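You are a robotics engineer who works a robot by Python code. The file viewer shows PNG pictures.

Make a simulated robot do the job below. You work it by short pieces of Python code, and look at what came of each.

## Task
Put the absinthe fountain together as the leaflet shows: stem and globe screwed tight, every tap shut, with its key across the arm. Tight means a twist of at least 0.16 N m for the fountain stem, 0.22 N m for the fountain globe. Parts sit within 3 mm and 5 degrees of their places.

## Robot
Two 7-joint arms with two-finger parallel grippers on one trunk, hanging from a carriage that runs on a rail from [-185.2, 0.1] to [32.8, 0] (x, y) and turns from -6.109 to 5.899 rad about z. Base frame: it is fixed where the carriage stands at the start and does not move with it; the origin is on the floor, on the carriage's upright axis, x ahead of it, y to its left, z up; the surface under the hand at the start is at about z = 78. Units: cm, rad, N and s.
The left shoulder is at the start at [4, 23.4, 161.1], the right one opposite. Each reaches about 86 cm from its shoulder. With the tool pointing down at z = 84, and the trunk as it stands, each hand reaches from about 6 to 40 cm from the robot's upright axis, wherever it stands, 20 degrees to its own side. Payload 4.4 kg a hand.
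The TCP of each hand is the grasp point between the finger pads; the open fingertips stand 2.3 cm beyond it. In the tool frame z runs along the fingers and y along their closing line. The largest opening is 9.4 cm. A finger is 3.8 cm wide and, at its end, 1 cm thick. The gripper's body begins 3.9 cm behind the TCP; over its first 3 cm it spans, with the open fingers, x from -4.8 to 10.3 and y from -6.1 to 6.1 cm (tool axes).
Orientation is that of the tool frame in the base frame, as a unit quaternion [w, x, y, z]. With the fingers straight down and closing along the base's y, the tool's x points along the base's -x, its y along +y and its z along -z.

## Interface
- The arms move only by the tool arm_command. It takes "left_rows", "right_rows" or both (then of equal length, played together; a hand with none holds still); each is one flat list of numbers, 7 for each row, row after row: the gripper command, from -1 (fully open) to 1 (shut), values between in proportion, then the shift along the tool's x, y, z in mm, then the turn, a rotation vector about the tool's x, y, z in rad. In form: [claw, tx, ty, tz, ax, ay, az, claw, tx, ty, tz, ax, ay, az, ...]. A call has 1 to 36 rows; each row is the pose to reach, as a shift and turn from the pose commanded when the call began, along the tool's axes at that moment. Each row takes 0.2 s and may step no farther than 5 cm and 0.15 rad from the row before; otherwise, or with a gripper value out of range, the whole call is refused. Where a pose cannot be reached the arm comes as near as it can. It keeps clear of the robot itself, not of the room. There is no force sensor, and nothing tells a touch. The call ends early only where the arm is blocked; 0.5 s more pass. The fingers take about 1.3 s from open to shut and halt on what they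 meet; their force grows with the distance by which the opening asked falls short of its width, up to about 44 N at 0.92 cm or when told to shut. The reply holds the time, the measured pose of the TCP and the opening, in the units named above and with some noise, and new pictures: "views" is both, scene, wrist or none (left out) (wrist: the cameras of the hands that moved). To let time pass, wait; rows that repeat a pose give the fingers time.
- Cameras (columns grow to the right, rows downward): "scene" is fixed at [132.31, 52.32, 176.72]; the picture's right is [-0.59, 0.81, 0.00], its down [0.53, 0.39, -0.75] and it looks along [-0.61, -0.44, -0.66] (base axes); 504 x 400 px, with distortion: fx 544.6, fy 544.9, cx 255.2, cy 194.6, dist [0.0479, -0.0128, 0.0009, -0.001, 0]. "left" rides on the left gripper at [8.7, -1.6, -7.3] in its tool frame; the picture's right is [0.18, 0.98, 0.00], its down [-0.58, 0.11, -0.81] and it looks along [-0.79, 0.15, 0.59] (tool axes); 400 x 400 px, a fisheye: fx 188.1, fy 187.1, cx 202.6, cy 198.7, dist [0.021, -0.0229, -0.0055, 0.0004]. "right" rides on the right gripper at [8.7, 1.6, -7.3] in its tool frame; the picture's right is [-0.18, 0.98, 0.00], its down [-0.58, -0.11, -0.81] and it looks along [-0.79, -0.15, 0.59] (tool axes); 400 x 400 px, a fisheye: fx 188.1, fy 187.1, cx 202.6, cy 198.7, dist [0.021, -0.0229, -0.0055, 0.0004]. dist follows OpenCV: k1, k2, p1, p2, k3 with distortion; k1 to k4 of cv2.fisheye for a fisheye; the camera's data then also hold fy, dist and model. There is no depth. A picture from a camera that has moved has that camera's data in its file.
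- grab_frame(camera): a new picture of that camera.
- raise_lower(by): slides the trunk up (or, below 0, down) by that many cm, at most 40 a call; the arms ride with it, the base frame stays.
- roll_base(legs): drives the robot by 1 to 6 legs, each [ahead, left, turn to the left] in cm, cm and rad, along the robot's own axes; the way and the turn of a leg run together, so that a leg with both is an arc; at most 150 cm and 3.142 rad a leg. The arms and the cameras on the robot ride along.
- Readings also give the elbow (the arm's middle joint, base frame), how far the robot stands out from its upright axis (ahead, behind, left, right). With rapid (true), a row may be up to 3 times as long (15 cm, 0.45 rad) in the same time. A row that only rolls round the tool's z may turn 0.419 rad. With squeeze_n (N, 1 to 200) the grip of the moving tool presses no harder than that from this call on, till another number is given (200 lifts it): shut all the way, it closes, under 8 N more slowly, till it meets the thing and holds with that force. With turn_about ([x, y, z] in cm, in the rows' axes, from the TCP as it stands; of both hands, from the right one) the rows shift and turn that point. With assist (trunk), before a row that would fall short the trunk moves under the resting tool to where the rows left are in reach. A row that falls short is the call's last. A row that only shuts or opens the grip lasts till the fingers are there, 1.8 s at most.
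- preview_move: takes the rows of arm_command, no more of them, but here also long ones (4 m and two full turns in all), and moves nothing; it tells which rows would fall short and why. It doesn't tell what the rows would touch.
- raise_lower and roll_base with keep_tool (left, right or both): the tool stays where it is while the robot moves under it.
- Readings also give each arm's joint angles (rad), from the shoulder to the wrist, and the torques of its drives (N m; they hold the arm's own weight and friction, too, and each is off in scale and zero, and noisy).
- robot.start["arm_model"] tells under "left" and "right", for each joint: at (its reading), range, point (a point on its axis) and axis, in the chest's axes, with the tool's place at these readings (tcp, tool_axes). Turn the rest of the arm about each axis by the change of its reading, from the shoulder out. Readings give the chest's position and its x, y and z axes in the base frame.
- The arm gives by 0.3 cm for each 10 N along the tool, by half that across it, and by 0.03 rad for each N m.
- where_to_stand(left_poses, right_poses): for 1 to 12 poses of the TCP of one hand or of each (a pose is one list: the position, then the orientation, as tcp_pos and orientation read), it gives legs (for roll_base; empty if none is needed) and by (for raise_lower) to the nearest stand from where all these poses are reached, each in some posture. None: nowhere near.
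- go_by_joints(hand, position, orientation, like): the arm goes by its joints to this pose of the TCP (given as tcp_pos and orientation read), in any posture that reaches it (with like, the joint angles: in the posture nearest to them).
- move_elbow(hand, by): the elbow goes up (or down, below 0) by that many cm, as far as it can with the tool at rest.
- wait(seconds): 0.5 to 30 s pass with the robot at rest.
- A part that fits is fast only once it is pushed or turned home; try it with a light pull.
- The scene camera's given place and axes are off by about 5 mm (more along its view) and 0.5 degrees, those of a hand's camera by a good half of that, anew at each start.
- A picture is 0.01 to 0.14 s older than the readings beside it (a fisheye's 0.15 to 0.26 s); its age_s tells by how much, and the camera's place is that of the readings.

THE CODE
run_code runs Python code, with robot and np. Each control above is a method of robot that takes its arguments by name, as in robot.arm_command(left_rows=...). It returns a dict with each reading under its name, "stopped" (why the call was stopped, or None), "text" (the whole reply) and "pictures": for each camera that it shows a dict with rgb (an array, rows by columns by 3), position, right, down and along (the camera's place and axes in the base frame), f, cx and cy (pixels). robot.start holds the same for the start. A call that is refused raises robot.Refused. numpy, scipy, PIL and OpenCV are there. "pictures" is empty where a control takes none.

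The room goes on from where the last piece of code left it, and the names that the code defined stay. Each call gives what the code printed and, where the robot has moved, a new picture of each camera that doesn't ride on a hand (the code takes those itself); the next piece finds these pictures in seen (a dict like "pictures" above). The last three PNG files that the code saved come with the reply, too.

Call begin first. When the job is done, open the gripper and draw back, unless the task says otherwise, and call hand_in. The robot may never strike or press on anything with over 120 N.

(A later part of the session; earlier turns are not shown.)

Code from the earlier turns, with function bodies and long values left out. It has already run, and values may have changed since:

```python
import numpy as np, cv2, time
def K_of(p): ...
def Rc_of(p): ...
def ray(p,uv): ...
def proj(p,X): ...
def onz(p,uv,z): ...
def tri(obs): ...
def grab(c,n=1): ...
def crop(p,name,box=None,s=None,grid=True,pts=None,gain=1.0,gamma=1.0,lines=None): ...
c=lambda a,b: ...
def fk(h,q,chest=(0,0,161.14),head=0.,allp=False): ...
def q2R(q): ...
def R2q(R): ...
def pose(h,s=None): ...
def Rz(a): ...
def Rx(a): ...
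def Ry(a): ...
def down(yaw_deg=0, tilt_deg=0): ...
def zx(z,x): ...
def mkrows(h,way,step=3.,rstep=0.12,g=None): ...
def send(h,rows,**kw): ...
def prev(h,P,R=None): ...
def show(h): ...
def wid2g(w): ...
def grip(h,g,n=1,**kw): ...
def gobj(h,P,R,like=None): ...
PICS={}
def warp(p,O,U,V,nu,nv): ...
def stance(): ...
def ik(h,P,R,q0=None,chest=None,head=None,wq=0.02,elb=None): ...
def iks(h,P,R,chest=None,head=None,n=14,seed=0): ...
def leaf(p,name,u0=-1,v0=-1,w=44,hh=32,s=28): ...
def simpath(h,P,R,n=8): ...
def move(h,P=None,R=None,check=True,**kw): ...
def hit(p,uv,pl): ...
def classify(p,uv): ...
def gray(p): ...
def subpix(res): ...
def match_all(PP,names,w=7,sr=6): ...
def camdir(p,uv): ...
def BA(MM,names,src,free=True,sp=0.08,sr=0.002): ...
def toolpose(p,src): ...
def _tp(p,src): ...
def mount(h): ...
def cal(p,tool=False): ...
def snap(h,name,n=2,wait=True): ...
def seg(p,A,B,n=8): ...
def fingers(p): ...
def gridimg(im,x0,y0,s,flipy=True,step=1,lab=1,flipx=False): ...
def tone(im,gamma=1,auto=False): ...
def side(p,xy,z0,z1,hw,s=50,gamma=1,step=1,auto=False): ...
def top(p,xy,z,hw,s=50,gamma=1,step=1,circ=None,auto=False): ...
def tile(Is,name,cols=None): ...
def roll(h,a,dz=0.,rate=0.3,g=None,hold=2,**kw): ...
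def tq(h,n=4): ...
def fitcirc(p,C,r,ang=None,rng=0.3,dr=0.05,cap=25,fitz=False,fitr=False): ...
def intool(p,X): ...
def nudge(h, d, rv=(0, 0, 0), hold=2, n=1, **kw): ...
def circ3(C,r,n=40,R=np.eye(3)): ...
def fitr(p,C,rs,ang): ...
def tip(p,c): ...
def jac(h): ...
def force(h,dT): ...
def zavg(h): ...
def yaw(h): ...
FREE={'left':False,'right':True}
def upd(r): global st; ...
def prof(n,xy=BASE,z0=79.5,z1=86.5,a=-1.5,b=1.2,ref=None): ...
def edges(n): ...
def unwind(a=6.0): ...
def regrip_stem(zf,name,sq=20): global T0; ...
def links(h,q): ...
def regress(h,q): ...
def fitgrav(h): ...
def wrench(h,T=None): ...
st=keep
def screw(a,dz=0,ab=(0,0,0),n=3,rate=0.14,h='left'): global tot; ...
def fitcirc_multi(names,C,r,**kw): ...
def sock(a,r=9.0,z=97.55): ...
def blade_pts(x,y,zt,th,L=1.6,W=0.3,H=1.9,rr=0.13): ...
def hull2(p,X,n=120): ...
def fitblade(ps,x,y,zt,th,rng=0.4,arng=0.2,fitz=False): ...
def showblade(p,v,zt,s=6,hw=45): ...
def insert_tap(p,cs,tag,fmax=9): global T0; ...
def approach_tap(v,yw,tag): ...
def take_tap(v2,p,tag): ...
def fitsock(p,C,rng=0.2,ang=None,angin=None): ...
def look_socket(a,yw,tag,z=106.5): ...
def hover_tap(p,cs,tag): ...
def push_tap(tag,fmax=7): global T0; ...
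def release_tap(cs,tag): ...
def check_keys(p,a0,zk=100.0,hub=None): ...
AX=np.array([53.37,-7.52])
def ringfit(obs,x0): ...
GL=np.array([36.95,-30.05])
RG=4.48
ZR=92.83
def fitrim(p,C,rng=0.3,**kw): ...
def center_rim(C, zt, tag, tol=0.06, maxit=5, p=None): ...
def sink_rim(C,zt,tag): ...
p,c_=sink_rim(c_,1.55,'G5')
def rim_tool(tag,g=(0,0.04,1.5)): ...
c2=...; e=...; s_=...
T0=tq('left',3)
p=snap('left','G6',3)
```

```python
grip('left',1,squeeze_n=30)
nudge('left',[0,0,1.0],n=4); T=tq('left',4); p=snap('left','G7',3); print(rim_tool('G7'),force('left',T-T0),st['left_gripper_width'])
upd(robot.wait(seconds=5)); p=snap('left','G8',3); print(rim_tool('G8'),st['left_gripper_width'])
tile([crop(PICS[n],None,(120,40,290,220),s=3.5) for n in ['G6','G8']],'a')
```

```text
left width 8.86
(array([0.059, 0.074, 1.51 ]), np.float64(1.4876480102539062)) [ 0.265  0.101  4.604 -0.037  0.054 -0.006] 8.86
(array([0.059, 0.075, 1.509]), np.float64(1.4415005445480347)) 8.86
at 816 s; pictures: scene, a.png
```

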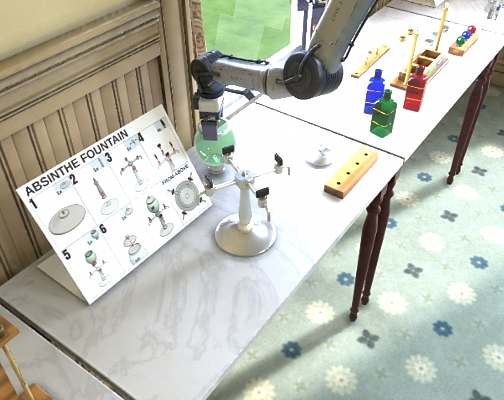

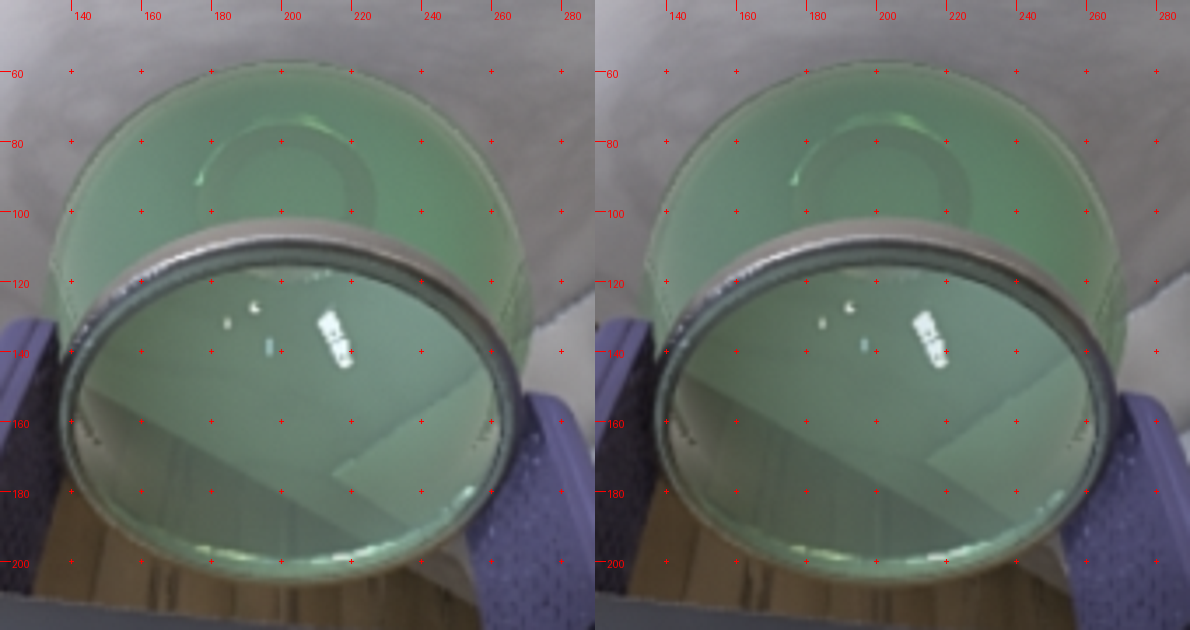

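```python
FOOT=np.array([0.04,0.10,16.45])
print(simpath('left',np.array([37,-27,112.]),down(-70,0))[-1])
move('left',[37,-29.5,103],down(-60,0),step=1.0,fix=False,quiet=True)
move('left',[37,-25,112],down(-70,0),step=1.0,rstep=0.05,fix=False)
r=upd(robot.raise_lower(by=7)); print(st['chest position'],st['left_tcp_pos'],st['right_tcp_pos'])
p=snap('left','G9',2); print(rim_tool('G9'))
move('left',[*AX,119],down(-70,0),step=1.0,rstep=0.05,fix=False)
print(simpath('right',np.array([15,-20,110.]),down(0,10))[-1],ik('right',np.array([33,-14,102.]),down(18,30)))
```

```text
(array([ 0.287,  0.152, -0.857,  1.823,  0.331, -1.886,  0.592]), 1.7014603389759398e-06, array([ 43.689,   4.166, 120.926]))
left P [ 36.71 -29.48 103.25] z [ 0.003  0.005 -1.   ] x [-0.496  0.868  0.003] w 8.86 q [0.267, 0.073, -0.857, 1.51, 0.248, -1.637, 0.679] elb [41.03, 2.82, 120.18] t7 -0.02
   err 0.38 0.007 out [43.6, 15.5, 31.2, 65.0]
left P [ 36.83 -25.06 111.85] z [ 0.006 -0.002 -1.   ] x [-0.344  0.939 -0.004] w 8.86 q [0.25, 0.187, -0.86, 1.887, 0.323, -1.895, 0.606] elb [43.85, 6.11, 120.38] t7 -0.02
   err 0.23 0.007 out [40.1, 15.5, 35.2, 65.0]
[12.55, -0.05, 163.24] [36.92, -24.97, 118.92] [-7.68, -28.15, 118.88]
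(array([0.057, 0.07 , 1.524]), np.float64(1.2734935283660889))
left P [ 53.42  -7.82 119.02] z [-0.002  0.004 -1.   ] x [-0.341  0.94   0.004] w 8.86 q [-0.003, 0.738, -0.529, 2.126, 0.625, -1.674, 0.407] elb [53.56, 24.93, 134.12] t7 -0.03
   err 0.3 0.005 out [37.4, 15.5, 55.7, 65.0]
(array([-0.274,  0.508, -0.878,  2.105,  0.075, -1.366,  0.089]), 2.3281670268791144e-06, array([-20.154, -22.534, 130.077])) (array([ 0.027,  0.2  , -1.118,  1.522,  0.181, -0.835, -0.132]), 0.0005331077712160491, array([ -5.201, -22.767, 126.033]))
at 828 s; pictures: scene
```

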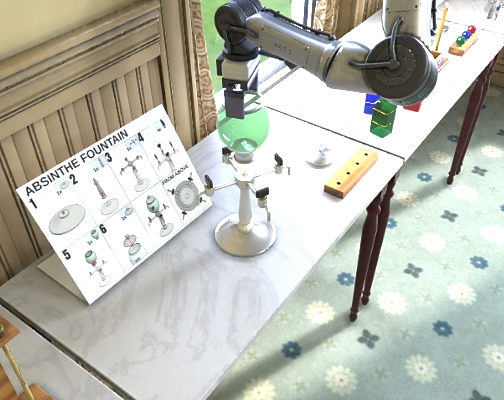

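```python
move('left',[*AX,119],down(90,0),rstep=0.1,fix=False)
move('right',[15,-20,110.],down(0,10),fix=False)
d=np.array([np.cos(np.radians(17.7)),np.sin(np.radians(17.7))])
move('right',np.r_[AX-16.5*d+1.0*np.array([-d[1],d[0]])*-1,102.],down(17.7,33),fix=False)
pr_=snap('right','R30',4); p=snap('left','G10',3); print(rim_tool('G10'),tip(p,FOOT))
tile([side(pr_,AX,94,106,5,s=60,auto=True),crop(p,None,(120,20,290,220),s=3.5)],'a')
```

```text
left P [ 53.24  -7.3  118.74] z [-0.006 -0.006 -1.   ] x [-0.003 -1.     0.006] w 8.86 q [-0.182, -0.037, 0.136, 2.138, -0.005, -1.955, 2.311] elb [30.29, 14.17, 125.8] t7 -0.04
   err 0.36 0.008 out [41.9, 15.5, 32.7, 65.0]
right P [ 15.12 -19.88 109.91] z [ 0.175  0.005 -0.985] x [-0.984 -0.006 -0.175] w 9.39 q [-0.269, 0.51, -0.883, 2.107, 0.079, -1.368, 0.089] elb [-20.06, -22.85, 129.93] t7 -0.06
   err 0.19 0.007 out [41.9, 10.3, 32.7, 47.5]
right P [ 37.54 -13.7  102.02] z [ 0.518  0.158 -0.841] x [-0.803 -0.25  -0.541] w 9.39 q [0.049, 0.094, -1.066, 1.412, 0.197, -0.791, -0.195] elb [-1.56, -21.27, 125.8] t7 -0.02
   err 0.47 0.009 out [41.9, 9.4, 32.7, 31.9]
(array([-0.084,  0.152,  1.438]), np.float64(1.5646862983703613)) [ 53.002  -7.379 102.325]
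at 841 s; pictures: scene, a.png
```

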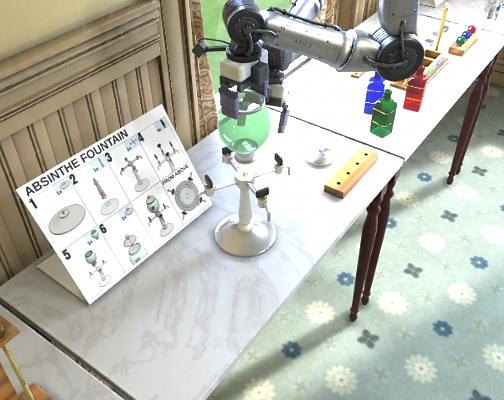

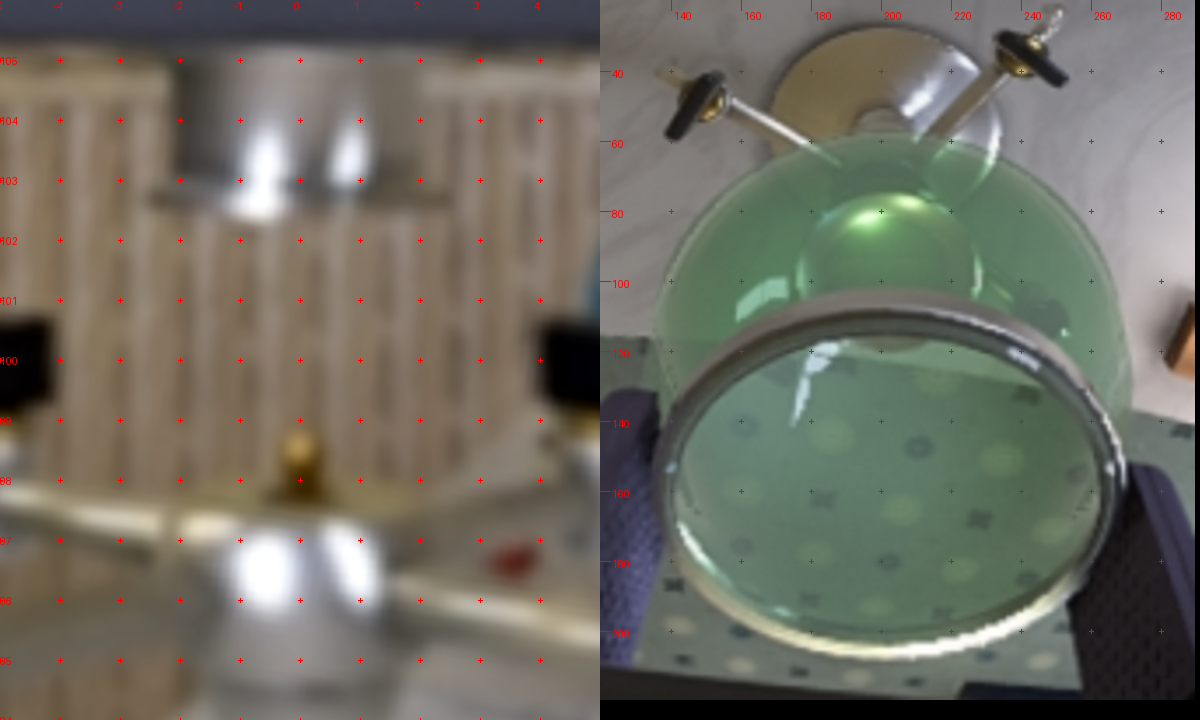

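```python
PR=pr_; U=np.r_[AX,0]-PR['position']*[1,1,0]; U/=np.linalg.norm(U); U=np.array([U[1],-U[0],0])
def rv_(n): return dict(PR,rgb=PICS[n]['rgb'])
obs=[]; Is=[]
for i,yw in enumerate([-162,-72,18,90]):
    R=down(yw,0); move('left',np.r_[AX,100.4]-R@FOOT,R,rstep=0.1,step=1.,quiet=True)
    p=snap('left',f'G1{i+1}',2); q=snap('right',f'R3{i+1}',4); t=tip(p,FOOT); obs.append((p['TP'],t))
    print(yw,t,'pred lateral',(t-np.r_[AX,0])@U,rim_tool(f'G1{i+1}')[0])
    Is.append(side(rv_(f'R3{i+1}'),AX,97,103,3.2,s=100,auto=True,step=.5))
tile(Is,'a',2)
```

```text
Traceback (most recent call last):
  File "code94", line 6, in <module>
    R=down(yw,0); move('left',np.r_[AX,100.4]-R@FOOT,R,rstep=0.1,step=1.,quiet=True)
                  ~~~~^^^^^^^^^^^^^^^^^^^^^^^^^^^^^^^^^^^^^^^^^^^^^^^^^^^^^^^^^^^^^^
  File "code14", line 14, in move
    if ymin<-36 or emax>0.3: raise RuntimeError(f'check: elbow y {ymin:.1f} ik err {emax:.2f} q {o[-1][0]}')
                             ^^^^^^^^^^^^^^^^^^^^^^^^^^^^^^^^^^^^^^^^^^^^^^^^^^^^^^^^^^^^^^^^^^^^^^^^^^^^^^^
RuntimeError: check: elbow y -3.5 ik err 11.99 q [ 0.233 -0.381  0.906  1.958 -0.38  -1.987  2.982]
at 841 s; pictures: none, as the robot has not moved
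```

```python
obs=[]; Is=[]
for i,yw in enumerate([90,18,-72,-162]):
    R=down(yw,0); move('left',np.r_[AX,100.4]-R@FOOT,R,rstep=0.1,step=1.,quiet=True)
    p=snap('left',f'G1{i+1}',2); q=snap('right',f'R3{i+1}',4); t=tip(p,FOOT); obs.append((p['TP'],t))
    print(yw,t,'pred lateral',(t-np.r_[AX,0])@U,rim_tool(f'G1{i+1}')[0])
    Is.append(side(rv_(f'R3{i+1}'),AX,97,102,3.2,s=100,auto=True,step=.5))
tile(Is,'a',2)
```

```text
90 [ 53.295  -7.478 100.402] pred lateral -0.06172947089231211 [-0.08   0.146  1.439]
18 [ 53.387  -7.561 100.399] pred lateral 0.04401033646109266 [0.038 0.088 1.491]
-72 [ 53.379  -7.657 100.533] pred lateral 0.13352924626393017 [-0.08   0.005  1.45 ]
-162 [ 53.209  -7.444 100.272] pred lateral -0.11922014926326177 [-0.247  0.101  1.557]
at 862 s; pictures: scene, a.png
```

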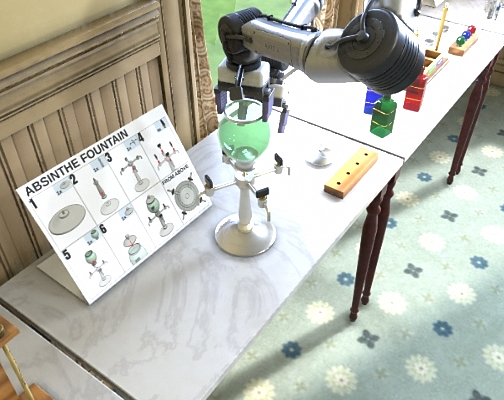

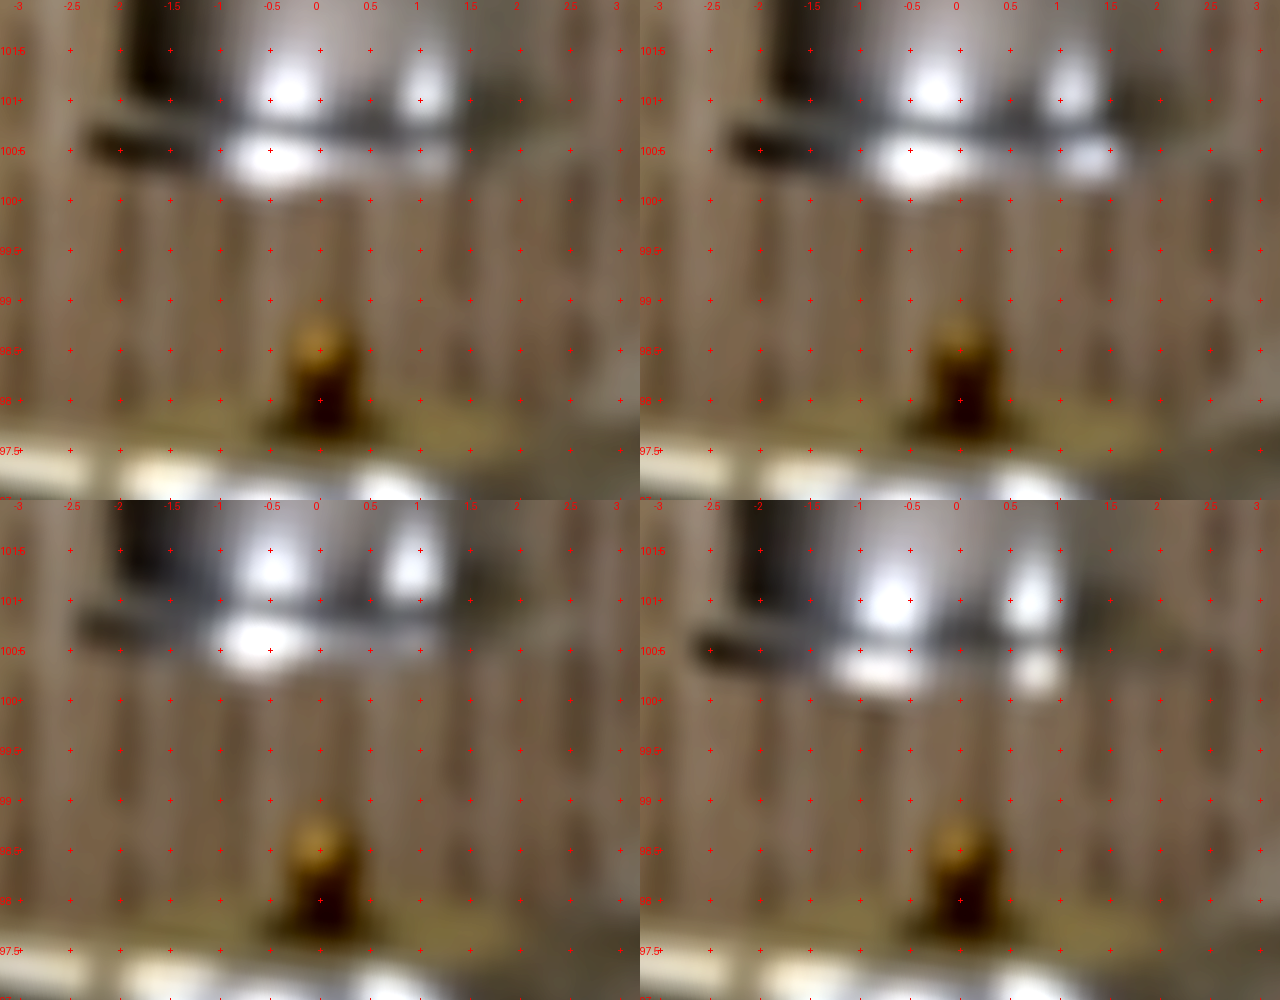

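```python
FOOT=np.array([0.19,-0.02,16.45])
for yw in [-50,90]:
    R=down(yw,0); move('left',np.r_[AX,100.4]-R@FOOT,R,rstep=0.1,step=1.,quiet=True,fix=(yw==90))
p=snap('left','G15',2)
for it in range(4):
    e=np.r_[AX,99.25]-tip(p,FOOT); print(e)
    if it and np.hypot(*e[:2])<0.06: break
    nudge('left',e*(1 if it==0 else .8),n=2); p=snap('left','G15',2)
q=snap('right','R35',4); print(p['TP'][1][:,2])
tile([side(rv_('R35'),AX,96.5,102,3.2,s=120,auto=True,step=.5)],'a')
```

```text
left P [ 53.62  -7.99 116.78] z [-0.009 -0.    -1.   ] x [-0.64   0.768  0.006] w 8.86 q [-0.038, 0.688, -0.494, 2.068, 0.581, -1.644, 0.686] elb [51.8, 24.95, 133.27] t7 -0.04
   err 0.36 0.01 out [37.5, 9.4, 54.3, 31.9]
[-0.051 -0.086 -1.236]
[ 0.016 -0.078 -0.067]
[-0.025 -0.092  0.092]
[ 0.073  0.059 -0.022]
[ 0.003 -0.001 -1.   ]
at 880 s; pictures: scene, a.png
```

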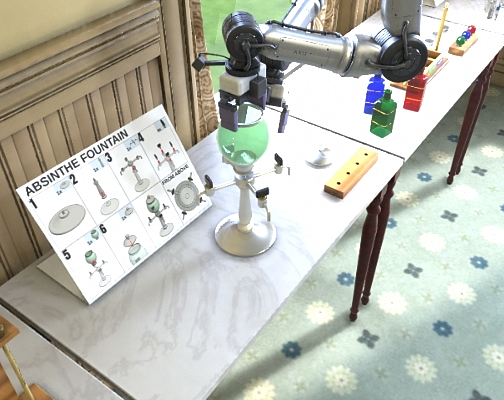

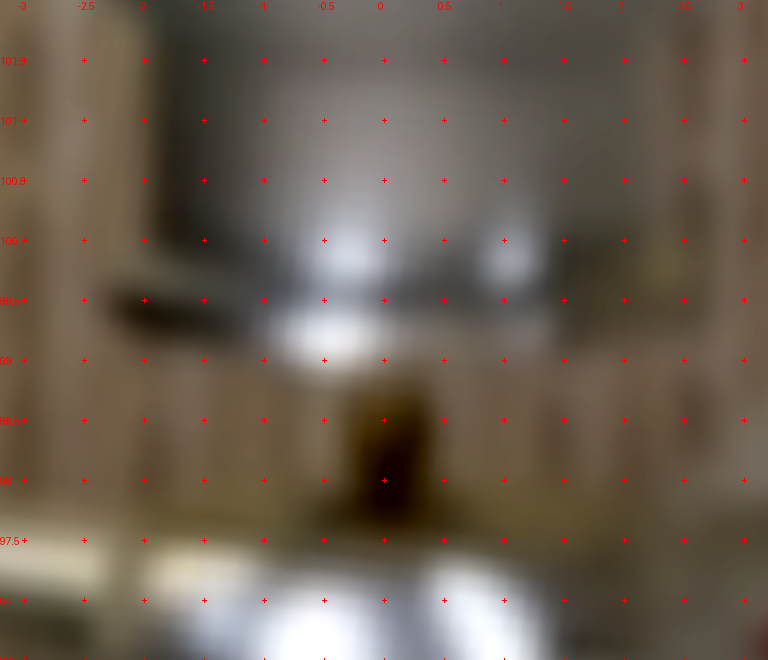

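```python
nudge('left',[0.03,0.08,-0.1]); T0=tq('left',3); cz=0; print(wrench('left',T0))
for i in range(9):
    nudge('left',[0,0,-0.2]); cz-=0.2; T=tq('left',2); F=force('left',T-T0); print(round(cz,2),zavg('left')+pose('left')[1]@FOOT,np.round(F,2))
    if F[2]<-5 or np.hypot(*F[:2])>4: break
q=snap('right','R36',4); p=snap('left','G16',2); print(tip(p,FOOT),rim_tool('G16'))
tile([side(rv_('R36'),AX,96,101.5,3.2,s=120,auto=True,step=.5)],'a')
```

```text
[-0.556 -0.053  4.662 -0.024 -0.033  0.003]
-0.2 [53.474 -7.567 98.975] [-0.04 -0.03 -0.22 -0.   -0.    0.01]
-0.4 [53.458 -7.524 98.73 ] [ 0.29 -0.17 -0.38  0.02  0.05  0.02]
-0.6 [53.439 -7.613 98.489] [-0.11 -0.04 -0.43  0.01 -0.03  0.01]
-0.8 [53.501 -7.531 98.399] [ 0.59  0.37 -0.54  0.01 -0.03 -0.01]
-1.0 [53.466 -7.51  98.198] [ 0.32  0.15 -0.06  0.04 -0.04 -0.  ]
-1.2 [53.361 -7.518 97.921] [ 1.18 -1.32  1.33  0.02 -0.02  0.01]
-1.4 [53.397 -7.497 97.921] [ 1.78  1.25 -5.05 -0.11 -0.14 -0.  ]
[53.385 -7.532 97.941] (array([-0.09 ,  0.15 ,  1.456]), np.float64(1.6031603813171387))
at 895 s; pictures: scene, a.png
```

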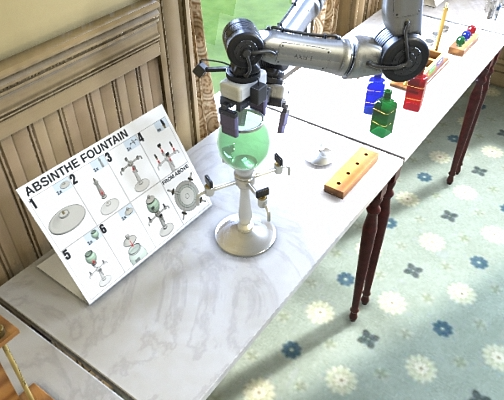

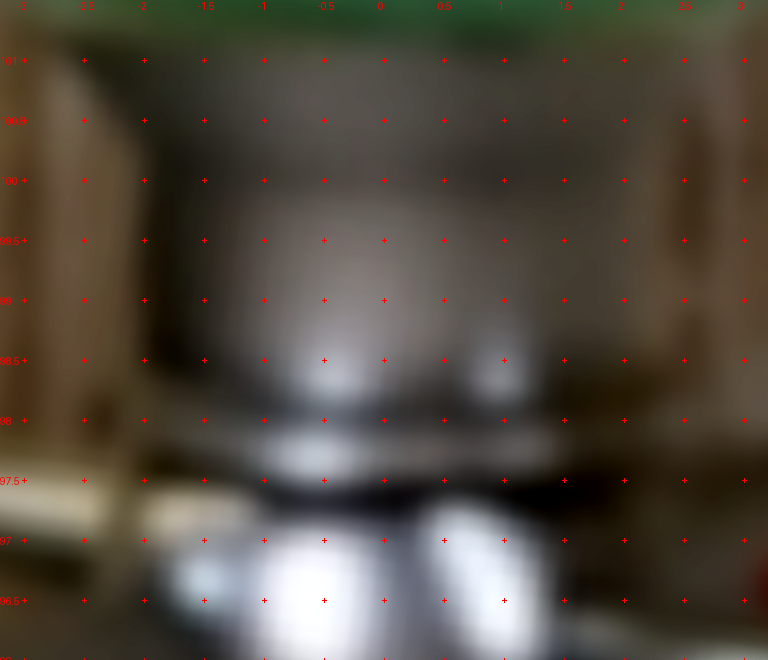

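```python
nudge('left',[0,0,-0.12]); tot=0
for i in range(30):
    t7=screw(0.2,0.005,ab=(0.12,0.03,0),n=1,rate=0.1); F=wrench('left')
    if abs(t7)>0.12 or st['left_joint angles'][6]<-2.5 or np.hypot(*F[:2])>6: break
q=snap('right','R37',4); p=snap('left','G17',2); print(tip(p,FOOT),rim_tool('G17'))
tile([side(rv_(n),AX,96,101.5,3.2,s=100,auto=True,step=.5) for n in ['R36','R37']],'a')
```

```text
tot 0.20 yaw 79.0 ax [ 53.326  -7.416 114.338] F [ 4.5 -1.8 -6.6] t7 -0.010 (first -0.04) q7 2.204 w 8.85
tot 0.40 yaw 67.4 ax [ 53.311  -7.442 114.35 ] F [ 2.6  0.4 -5.3] t7 0.000 (first -0.05) q7 2.084 w 8.85
tot 0.60 yaw 55.5 ax [ 53.439  -7.428 114.357] F [ 2.6  1.  -5.3] t7 -0.040 (first -0.02) q7 1.946 w 8.85
tot 0.80 yaw 44.4 ax [ 53.427  -7.411 114.344] F [ 1.7  0.8 -2.5] t7 -0.010 (first -0.03) q7 1.829 w 8.85
tot 1.00 yaw 32.6 ax [ 53.427  -7.507 114.352] F [ 0.2  0.6 -2.5] t7 -0.030 (first -0.04) q7 1.693 w 8.85
tot 1.20 yaw 21.4 ax [ 53.457  -7.542 114.367] F [ 0.2  0.2 -2.9] t7 0.000 (first -0.05) q7 1.56 w 8.85
tot 1.40 yaw 10.1 ax [ 53.483  -7.48  114.355] F [ 1.3 -0.2 -5.1] t7 -0.040 (first -0.03) q7 1.424 w 8.85
tot 1.60 yaw -1.4 ax [ 53.465  -7.483 114.342] F [ 0.9  0.6 -5.2] t7 -0.030 (first -0.08) q7 1.295 w 8.85
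tot 1.80 yaw -13.0 ax [ 53.454  -7.435 114.311] F [-0.4  2.3 -4.8] t7 -0.050 (first -0.06) q7 1.15 w 8.85
tot 2.00 yaw -24.2 ax [ 53.499  -7.51  114.286] F [ 0.2  2.3 -4.4] t7 -0.030 (first -0.03) q7 1.007 w 8.85
tot 2.20 yaw -36.1 ax [ 53.446  -7.583 114.293] F [-1.   0.8 -5.3] t7 -0.020 (first -0.02) q7 0.855 w 8.85
tot 2.40 yaw -47.3 ax [ 53.466  -7.524 114.285] F [-0.8  3.6 -5.1] t7 -0.020 (first -0.02) q7 0.707 w 8.85
tot 2.60 yaw -58.6 ax [ 53.442  -7.544 114.268] F [ 0.   2.  -4.9] t7 -0.050 (first -0.03) q7 0.555 w 8.85
tot 2.80 yaw -70.3 ax [ 53.414  -7.568 114.305] F [-0.   2.1 -5.2] t7 -0.020 (first -0.04) q7 0.394 w 8.85
tot 3.00 yaw -82.0 ax [ 53.428  -7.593 114.298] F [ 0.8  1.8 -5.3] t7 -0.010 (first 0.00) q7 0.229 w 8.85
tot 3.20 yaw -93.2 ax [ 53.407  -7.588 114.253] F [ 1.7  2.6 -5.7] t7 -0.060 (first -0.04) q7 0.07 w 8.85
tot 3.40 yaw -104.5 ax [ 53.429  -7.581 114.234] F [ 1.6  2.5 -4.7] t7 -0.040 (first -0.06) q7 -0.096 w 8.85
tot 3.60 yaw -116.4 ax [ 53.422  -7.571 114.225] F [ 2.1  1.8 -8.3] t7 -0.010 (first -0.01) q7 -0.272 w 8.85
tot 3.80 yaw -127.6 ax [ 53.361  -7.605 114.205] F [ 1.8  1.9 -5.2] t7 0.010 (first -0.04) q7 -0.438 w 8.85
tot 4.00 yaw -138.9 ax [ 53.333  -7.595 114.186] F [ 1.7  2.5 -5.6] t7 0.000 (first -0.03) q7 -0.609 w 8.85
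tot 4.20 yaw -150.7 ax [ 53.315  -7.567 114.264] F [ 1.9  2.2 -5.9] t7 -0.040 (first -0.02) q7 -0.792 w 8.85
tot 4.40 yaw -161.9 ax [ 53.287  -7.531 114.27 ] F [ 3.7  3.8 -6.1] t7 -0.010 (first -0.02) q7 -0.965 w 8.85
tot 4.60 yaw -173.3 ax [ 53.323  -7.568 114.243] F [ 1.5  2.  -6.1] t7 0.020 (first -0.04) q7 -1.14 w 8.85
tot 4.80 yaw 175.0 ax [ 53.299  -7.575 114.236] F [ 3.2  0.8 -6.8] t7 -0.020 (first -0.02) q7 -1.326 w 8.85
tot 5.00 yaw 163.8 ax [ 53.32   -7.507 114.205] F [ 3.5  1.1 -6.6] t7 -0.020 (first 0.03) q7 -1.504 w 8.85
tot 5.20 yaw 152.2 ax [ 53.38   -7.485 114.225] F [ 4.5  1.  -9. ] t7 -0.020 (first -0.01) q7 -1.686 w 8.85
tot 5.40 yaw 141.0 ax [ 53.327  -7.507 114.213] F [ 3.1  0.1 -8.7] t7 -0.020 (first -0.02) q7 -1.868 w 8.85
tot 5.60 yaw 129.1 ax [ 53.354  -7.473 114.206] F [ 5.9 -0.4 -9.7] t7 0.000 (first 0.01) q7 -2.059 w 8.85
tot 5.80 yaw 117.7 ax [ 53.306  -7.484 114.192] F [ 2.7  0.6 -5.9] t7 -0.020 (first -0.07) q7 -2.238 w 8.85
tot 6.00 yaw 106.4 ax [ 53.3    -7.469 114.188] F [ 3.3  1.1 -6.2] t7 -0.030 (first -0.05) q7 -2.421 w 8.85
[53.293 -7.52  97.777] (array([-0.086,  0.024,  1.429]), np.float64(1.6293656826019287))
at 939 s; pictures: scene, a.png
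```

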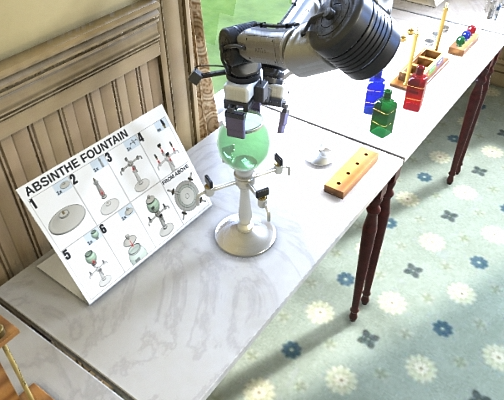

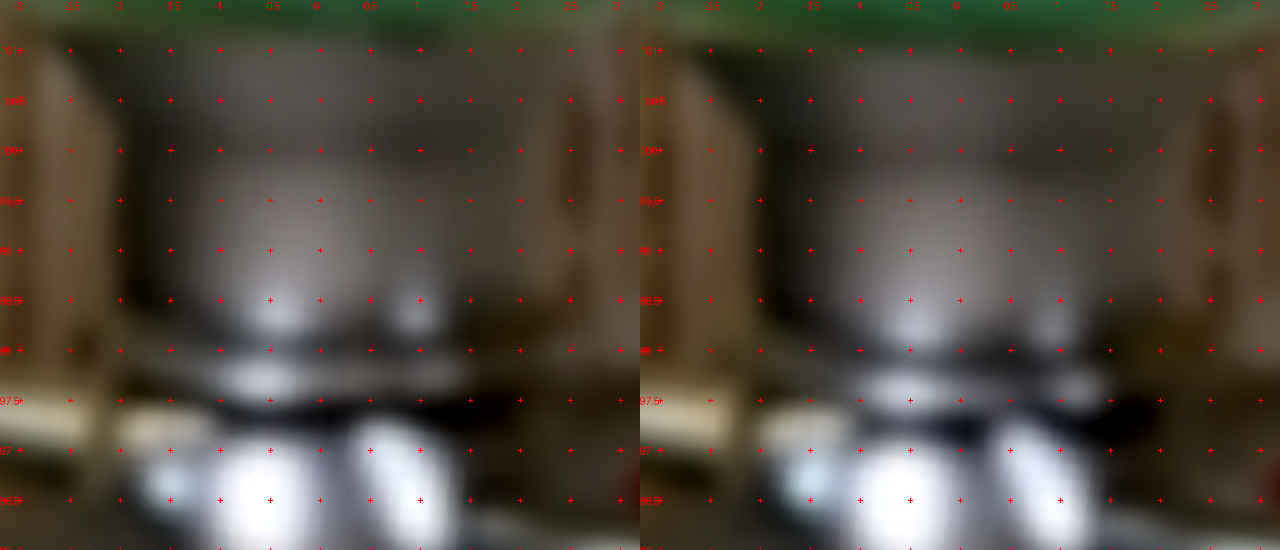

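```python
def regrip_globe(tag,zr):
    F=wrench('left',tq('left',2)); nudge('left',[-F[0]*.012,-F[1]*.012,-F[2]*0.03]); grip('left',-1); FREE['left']=True
    nudge('left',[0,0,1.7],n=3); tq('left',1)
    a=np.radians((90-yaw('left'))%360); a=a if a>1.5 else a+2*np.pi
    roll('left',-a/2,rate=0.25); tq('left',1); roll('left',-a/2,rate=0.25); tq('left',1)
    p,c_,e=center_rim(np.r_[AX,zr],2.8,tag)
    assert abs(e[1])<0.13
    p,c_=sink_rim(c_,1.55,tag)
    print(rim_tool(tag+'s'),p['TP'][0],p['TP'][1][:,2])
    tile([top(p,c_[:2],c_[2],5.5,s=60,circ=[RG])],'a')
    return p,c_
p,c_=regrip_globe('G20',114.2-1.42)
```

```text
left width 9.4
  rim [ 53.289  -7.431 112.78 ] 1.57 off [0.085 0.022 0.052]
  rim [ 53.307  -7.332 112.78 ] 1.67 in tool [-0.013  0.077  1.545] F [-0.01  -0.335 -0.373]
(array([0.076, 0.044, 1.397]), np.float64(1.9099268913269043)) [ 53.379  -7.344 114.325] [ 0.003 -0.    -1.   ]
at 957 s; pictures: scene, a.png
```

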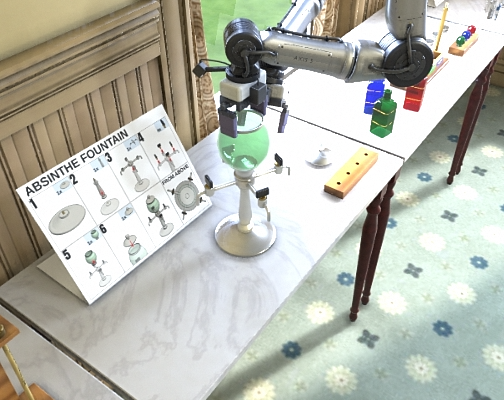

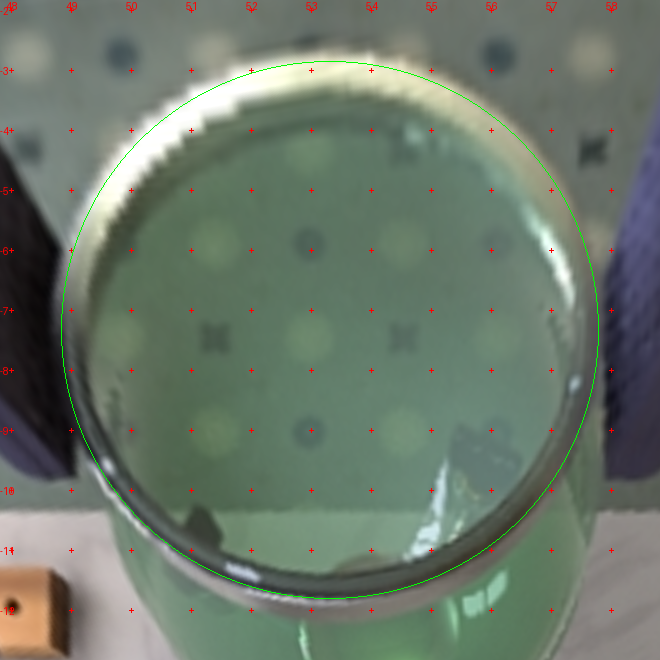

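```python
FREE['left']=False
grip('left',1,squeeze_n=7); upd(robot.wait(seconds=1)); grip('left',1,squeeze_n=30)
nudge('left',[0,0,-0.25]); print(wrench('left',tq('left',2)))
for i in range(30):
    t7=screw(0.2,0.005,ab=(0.06,0.03,0),n=1,rate=0.1); F=wrench('left')
    if abs(t7)>0.09 or st['left_joint angles'][6]<-2.5 or np.hypot(*F[:2])>7: break
q=snap('right','R38',4); p=snap('left','G21',2); print(rim_tool('G21'))
tile([side(rv_(n),AX,96,101.5,3.2,s=100,auto=True,step=.5) for n in ['R37','R38']],'a')
```

```text
left width 8.9
left width 8.89
[ 0.654 -0.741 -5.425 -0.058 -0.037  0.   ]
tot 6.20 yaw 78.4 ax [ 53.316  -7.421 114.27 ] F [ 0.6 -0.6 -5.3] t7 -0.020 (first -0.01) q7 2.283 w 8.87
tot 6.40 yaw 67.4 ax [ 53.362  -7.365 114.268] F [-0.1  0.8 -4.9] t7 -0.020 (first -0.03) q7 2.168 w 8.87
tot 6.60 yaw 55.7 ax [ 53.367  -7.379 114.267] F [-0.5  1.2 -4.7] t7 -0.020 (first -0.06) q7 2.03 w 8.87
tot 6.80 yaw 44.0 ax [ 53.396  -7.41  114.327] F [ 1.7  0.2 -5.5] t7 -0.010 (first -0.04) q7 1.894 w 8.87
tot 7.00 yaw 32.6 ax [ 53.348  -7.452 114.303] F [-1.2 -0.8 -5.2] t7 -0.030 (first -0.04) q7 1.772 w 8.87
tot 7.20 yaw 21.1 ax [ 53.385  -7.487 114.304] F [-0.9 -0.3 -7.1] t7 -0.030 (first -0.01) q7 1.632 w 8.87
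tot 7.40 yaw 9.8 ax [ 53.441  -7.464 114.283] F [ 0.1  1.9 -6.6] t7 -0.020 (first -0.02) q7 1.491 w 8.87
tot 7.60 yaw -1.7 ax [ 53.412  -7.453 114.295] F [-0.6  1.7 -4.7] t7 -0.020 (first -0.05) q7 1.346 w 8.87
tot 7.80 yaw -13.2 ax [ 53.439  -7.505 114.29 ] F [-0.1  1.  -7.3] t7 -0.040 (first -0.03) q7 1.211 w 8.87
tot 8.00 yaw -24.7 ax [ 53.455  -7.515 114.296] F [ 0.1  1.7 -6.9] t7 0.010 (first -0.02) q7 1.063 w 8.87
tot 8.20 yaw -36.1 ax [ 53.442  -7.548 114.299] F [ 0.2  1.2 -7.5] t7 -0.040 (first -0.04) q7 0.909 w 8.87
tot 8.40 yaw -47.6 ax [ 53.417  -7.511 114.284] F [-1.3  2.7 -6.7] t7 -0.040 (first -0.03) q7 0.754 w 8.87
tot 8.60 yaw -59.2 ax [ 53.458  -7.545 114.217] F [-0.5  3.5 -7.2] t7 -0.020 (first 0.00) q7 0.595 w 8.87
tot 8.80 yaw -70.6 ax [ 53.406  -7.579 114.207] F [-1.5  2.9 -6.2] t7 -0.020 (first -0.02) q7 0.433 w 8.87
tot 9.00 yaw -82.0 ax [ 53.415  -7.497 114.245] F [-1.8  2.7 -5.5] t7 -0.010 (first -0.05) q7 0.269 w 8.87
tot 9.20 yaw -93.3 ax [ 53.416  -7.512 114.244] F [-1.4  2.4 -6.7] t7 0.020 (first -0.06) q7 0.101 w 8.87
tot 9.40 yaw -105.0 ax [ 53.455  -7.539 114.286] F [ 1.   2.1 -7.5] t7 -0.010 (first -0.03) q7 -0.072 w 8.87
tot 9.60 yaw -116.3 ax [ 53.422  -7.565 114.271] F [ 1.6  1.6 -7.5] t7 -0.040 (first -0.03) q7 -0.244 w 8.87
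tot 9.80 yaw -127.9 ax [ 53.306  -7.624 114.244] F [-0.2  0.9 -8.2] t7 -0.010 (first -0.03) q7 -0.419 w 8.87
tot 10.00 yaw -139.3 ax [ 53.327  -7.666 114.263] F [  2.    1.3 -10.4] t7 -0.040 (first -0.02) q7 -0.595 w 8.87
tot 10.20 yaw -150.8 ax [ 53.308  -7.63  114.247] F [ 1.3  1.8 -7.9] t7 -0.020 (first -0.01) q7 -0.771 w 8.87
tot 10.40 yaw -162.3 ax [ 53.38   -7.499 114.253] F [ 2.6  1.8 -8.3] t7 -0.050 (first -0.01) q7 -0.953 w 8.87
tot 10.60 yaw -173.7 ax [ 53.363  -7.503 114.234] F [  3.2   2.6 -10.9] t7 0.000 (first 0.00) q7 -1.131 w 8.87
tot 10.80 yaw 174.8 ax [ 53.377  -7.524 114.254] F [  3.7   2.4 -10.5] t7 -0.050 (first -0.03) q7 -1.311 w 8.87
tot 11.00 yaw 163.3 ax [ 53.394  -7.483 114.174] F [ 2.6  2.2 -8. ] t7 0.000 (first -0.04) q7 -1.496 w 8.87
tot 11.20 yaw 151.9 ax [ 53.34   -7.486 114.157] F [ 1.2  1.2 -8.2] t7 0.000 (first -0.06) q7 -1.677 w 8.87
tot 11.40 yaw 140.4 ax [ 53.372  -7.459 114.163] F [  2.1   1.  -10. ] t7 -0.020 (first -0.03) q7 -1.861 w 8.87
tot 11.60 yaw 128.9 ax [ 53.361  -7.45  114.147] F [ 1.5  1.4 -7.9] t7 -0.010 (first -0.02) q7 -2.044 w 8.87
tot 11.80 yaw 117.5 ax [ 53.42   -7.401 114.171] F [ 1.7  1.7 -7.4] t7 -0.020 (first -0.03) q7 -2.227 w 8.87
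tot 12.00 yaw 105.9 ax [ 53.33   -7.442 114.177] F [ 0.3  0.1 -8. ] t7 -0.040 (first -0.03) q7 -2.409 w 8.87
(array([ 0.083, -0.011,  1.376]), np.float64(1.762566089630127))
at 1005 s; pictures: scene, a.png
```

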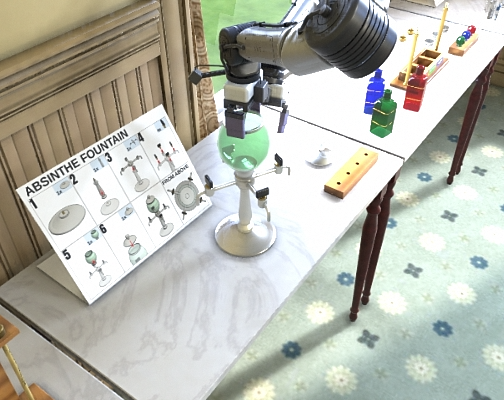

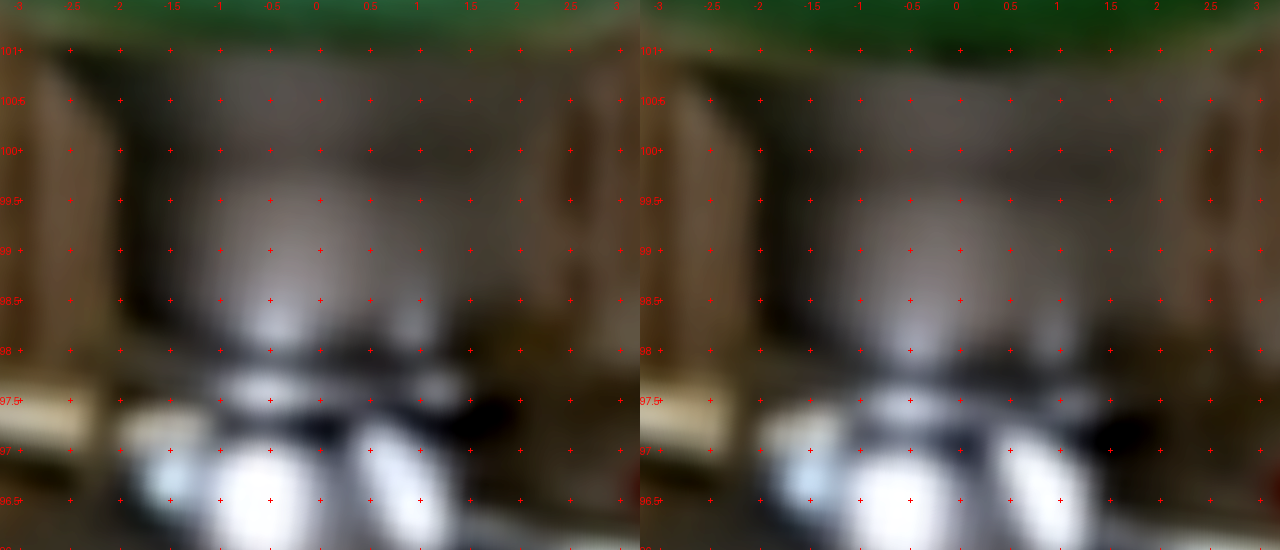

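```python
p,c_=regrip_globe('G22',112.72)
FREE['left']=False
grip('left',1,squeeze_n=7); upd(robot.wait(seconds=1)); grip('left',1,squeeze_n=30)
nudge('left',[0,0,-0.25]); print(wrench('left',tq('left',2)))
for i in range(40):
    t7=screw(0.15,0.0035,ab=(0.06,0.03,0),n=1,rate=0.075); F=wrench('left')
    if abs(t7)>0.09 or st['left_joint angles'][6]<-2.5 or np.hypot(*F[:2])>7: break
q=snap('right','R39',4); p=snap('left','G23',2); print(rim_tool('G23'))
tile([side(rv_(n),AX,96,101.5,3.2,s=100,auto=True,step=.5) for n in ['R38','R39']],'a')
```

```text
left width 9.4
  rim [ 53.302  -7.433 112.72 ] 1.8 off [-0.01  -0.083  0.246]
  rim [ 53.308  -7.447 112.72 ] 1.8 off [-0.001  0.063  0.075]
  rim [ 53.405  -7.433 112.72 ] 1.78 off [-0.024 -0.099  0.06 ]
  rim [ 53.311  -7.388 112.72 ] 1.76 off [0.047 0.011 0.03 ]
  rim [ 53.415  -7.415 112.72 ] 1.73 in tool [0.117 0.113 1.662] F [ 0.319 -0.179 -0.172]
(array([0.156, 0.1  , 1.575]), np.float64(1.8520992994308472)) [ 53.527  -7.301 114.383] [ 0.     0.002 -1.   ]
left width 8.77
left width 8.76
[ 3.183 -0.338 -8.326 -0.062 -0.09   0.001]
tot 12.15 yaw 81.6 ax [ 53.415  -7.361 114.336] F [  2.9  -0.9 -11.3] t7 -0.010 (first -0.04) q7 2.398 w 8.76
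tot 12.30 yaw 72.9 ax [ 53.419  -7.399 114.356] F [  2.4  -0.9 -10.3] t7 -0.030 (first -0.02) q7 2.311 w 8.73
tot 12.45 yaw 64.5 ax [ 53.471  -7.359 114.277] F [  2.4  -1.4 -10.2] t7 -0.010 (first -0.02) q7 2.21 w 8.73
tot 12.60 yaw 55.7 ax [ 53.513  -7.379 114.292] F [  1.4  -0.9 -10.4] t7 0.020 (first -0.04) q7 2.107 w 8.73
tot 12.75 yaw 47.3 ax [ 53.563  -7.368 114.315] F [  2.   -1.2 -10.8] t7 -0.020 (first -0.06) q7 2.018 w 8.73
tot 12.90 yaw 38.5 ax [ 53.54   -7.397 114.306] F [-0.3 -0.2 -9.2] t7 -0.010 (first -0.03) q7 1.913 w 8.73
tot 13.05 yaw 30.3 ax [ 53.539  -7.376 114.282] F [-0.6 -0.3 -8.9] t7 -0.020 (first -0.01) q7 1.81 w 8.73
tot 13.20 yaw 21.8 ax [ 53.498  -7.393 114.293] F [-0.7  0.  -9. ] t7 -0.020 (first -0.04) q7 1.707 w 8.73
tot 13.35 yaw 12.9 ax [ 53.512  -7.4   114.281] F [-2.1  1.4 -8.2] t7 -0.020 (first -0.05) q7 1.595 w 8.73
tot 13.50 yaw 4.4 ax [ 53.551  -7.401 114.27 ] F [ 0.4  0.7 -9.5] t7 -0.010 (first -0.01) q7 1.485 w 8.73
tot 13.65 yaw -4.4 ax [ 53.571  -7.406 114.279] F [-0.1  2.3 -8.9] t7 -0.030 (first -0.04) q7 1.374 w 8.72
tot 13.80 yaw -13.0 ax [ 53.545  -7.479 114.22 ] F [-1.9  1.4 -8.2] t7 -0.020 (first -0.03) q7 1.271 w 8.72
tot 13.95 yaw -21.5 ax [ 53.501  -7.527 114.218] F [-2.1  1.8 -5.9] t7 -0.030 (first -0.04) q7 1.159 w 8.72
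tot 14.10 yaw -29.9 ax [ 53.558  -7.476 114.196] F [-0.7  2.  -6.2] t7 -0.030 (first -0.04) q7 1.044 w 8.72
tot 14.25 yaw -38.5 ax [ 53.567  -7.52  114.259] F [-0.2  2.8 -6.1] t7 -0.030 (first -0.03) q7 0.922 w 8.72
tot 14.40 yaw -47.4 ax [ 53.519  -7.584 114.257] F [-0.9  2.3 -6.5] t7 -0.020 (first -0.04) q7 0.801 w 8.72
tot 14.55 yaw -55.8 ax [ 53.466  -7.61  114.211] F [-0.5  2.4 -6.7] t7 -0.020 (first -0.03) q7 0.681 w 8.71
tot 14.70 yaw -64.2 ax [ 53.525  -7.643 114.257] F [ 0.6  3.4 -6. ] t7 -0.050 (first -0.03) q7 0.559 w 8.71
tot 14.85 yaw -73.2 ax [ 53.497  -7.65  114.233] F [ 0.6  3.2 -6.5] t7 -0.040 (first -0.04) q7 0.428 w 8.71
tot 15.00 yaw -81.6 ax [ 53.453  -7.687 114.235] F [-1.2  5.1 -3. ] t7 -0.030 (first -0.06) q7 0.305 w 8.71
tot 15.15 yaw -90.3 ax [ 53.461  -7.739 114.259] F [ 1.1  3.5 -6.3] t7 -0.040 (first -0.02) q7 0.175 w 8.71
tot 15.30 yaw -98.8 ax [ 53.419  -7.713 114.241] F [ 0.6  2.9 -6.4] t7 -0.050 (first -0.01) q7 0.049 w 8.71
tot 15.45 yaw -107.5 ax [ 53.405  -7.633 114.21 ] F [ 1.4  0.8 -7.7] t7 0.000 (first 0.00) q7 -0.082 w 8.71
tot 15.60 yaw -116.0 ax [ 53.347  -7.576 114.185] F [ 1.8  4.2 -6.2] t7 -0.020 (first -0.06) q7 -0.213 w 8.71
tot 15.75 yaw -124.6 ax [ 53.303  -7.605 114.207] F [ 1.7  3.9 -6.7] t7 -0.010 (first -0.04) q7 -0.344 w 8.71
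tot 15.90 yaw -133.2 ax [ 53.322  -7.649 114.16 ] F [ 4.5  2.9 -7.2] t7 -0.020 (first -0.03) q7 -0.478 w 8.71
tot 16.05 yaw -141.7 ax [ 53.307  -7.596 114.154] F [ 1.8  3.8 -6.6] t7 0.010 (first -0.02) q7 -0.609 w 8.71
tot 16.20 yaw -150.1 ax [ 53.285  -7.565 114.183] F [ 1.4  3.6 -6.6] t7 -0.020 (first -0.01) q7 -0.738 w 8.71
tot 16.35 yaw -158.6 ax [ 53.28   -7.584 114.199] F [ 3.4  2.6 -7.4] t7 -0.030 (first -0.02) q7 -0.874 w 8.71
tot 16.50 yaw -167.1 ax [ 53.294  -7.587 114.24 ] F [ 4.   2.1 -7.8] t7 -0.010 (first 0.01) q7 -1.009 w 8.71
tot 16.65 yaw -175.9 ax [ 53.219  -7.569 114.211] F [ 4.6  0.2 -8. ] t7 -0.020 (first -0.02) q7 -1.145 w 8.71
tot 16.80 yaw 175.5 ax [ 53.27   -7.478 114.202] F [ 5.4  1.3 -8.3] t7 -0.020 (first 0.01) q7 -1.283 w 8.71
tot 16.95 yaw 167.0 ax [ 53.279  -7.516 114.21 ] F [ 2.8 -0.7 -8. ] t7 -0.020 (first -0.05) q7 -1.419 w 8.71
tot 17.10 yaw 158.3 ax [ 53.248  -7.486 114.199] F [ 4.5 -0.1 -8.3] t7 -0.020 (first -0.01) q7 -1.555 w 8.71
tot 17.25 yaw 149.9 ax [ 53.219  -7.428 114.202] F [ 4.3  0.7 -5.8] t7 -0.030 (first -0.03) q7 -1.693 w 8.71
tot 17.40 yaw 141.2 ax [ 53.272  -7.437 114.222] F [ 4.2  0.6 -5.7] t7 -0.010 (first -0.03) q7 -1.831 w 8.71
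tot 17.55 yaw 132.6 ax [ 53.229  -7.385 114.187] F [ 2.8  0.  -6.1] t7 0.000 (first -0.02) q7 -1.967 w 8.71
tot 17.70 yaw 124.1 ax [ 53.294  -7.406 114.164] F [ 2.7 -0.2 -6. ] t7 0.000 (first -0.05) q7 -2.108 w 8.71
tot 17.85 yaw 115.3 ax [ 53.295  -7.43  114.181] F [ 1.7 -2.  -8.4] t7 -0.030 (first -0.02) q7 -2.244 w 8.71
tot 18.00 yaw 107.0 ax [ 53.308  -7.423 114.17 ] F [ 0.4 -0.9 -5.1] t7 0.010 (first -0.01) q7 -2.381 w 8.71
(array([ 0.171, -0.016,  1.49 ]), np.float64(1.7135651111602783))
at 1090 s; pictures: scene, a.png
```

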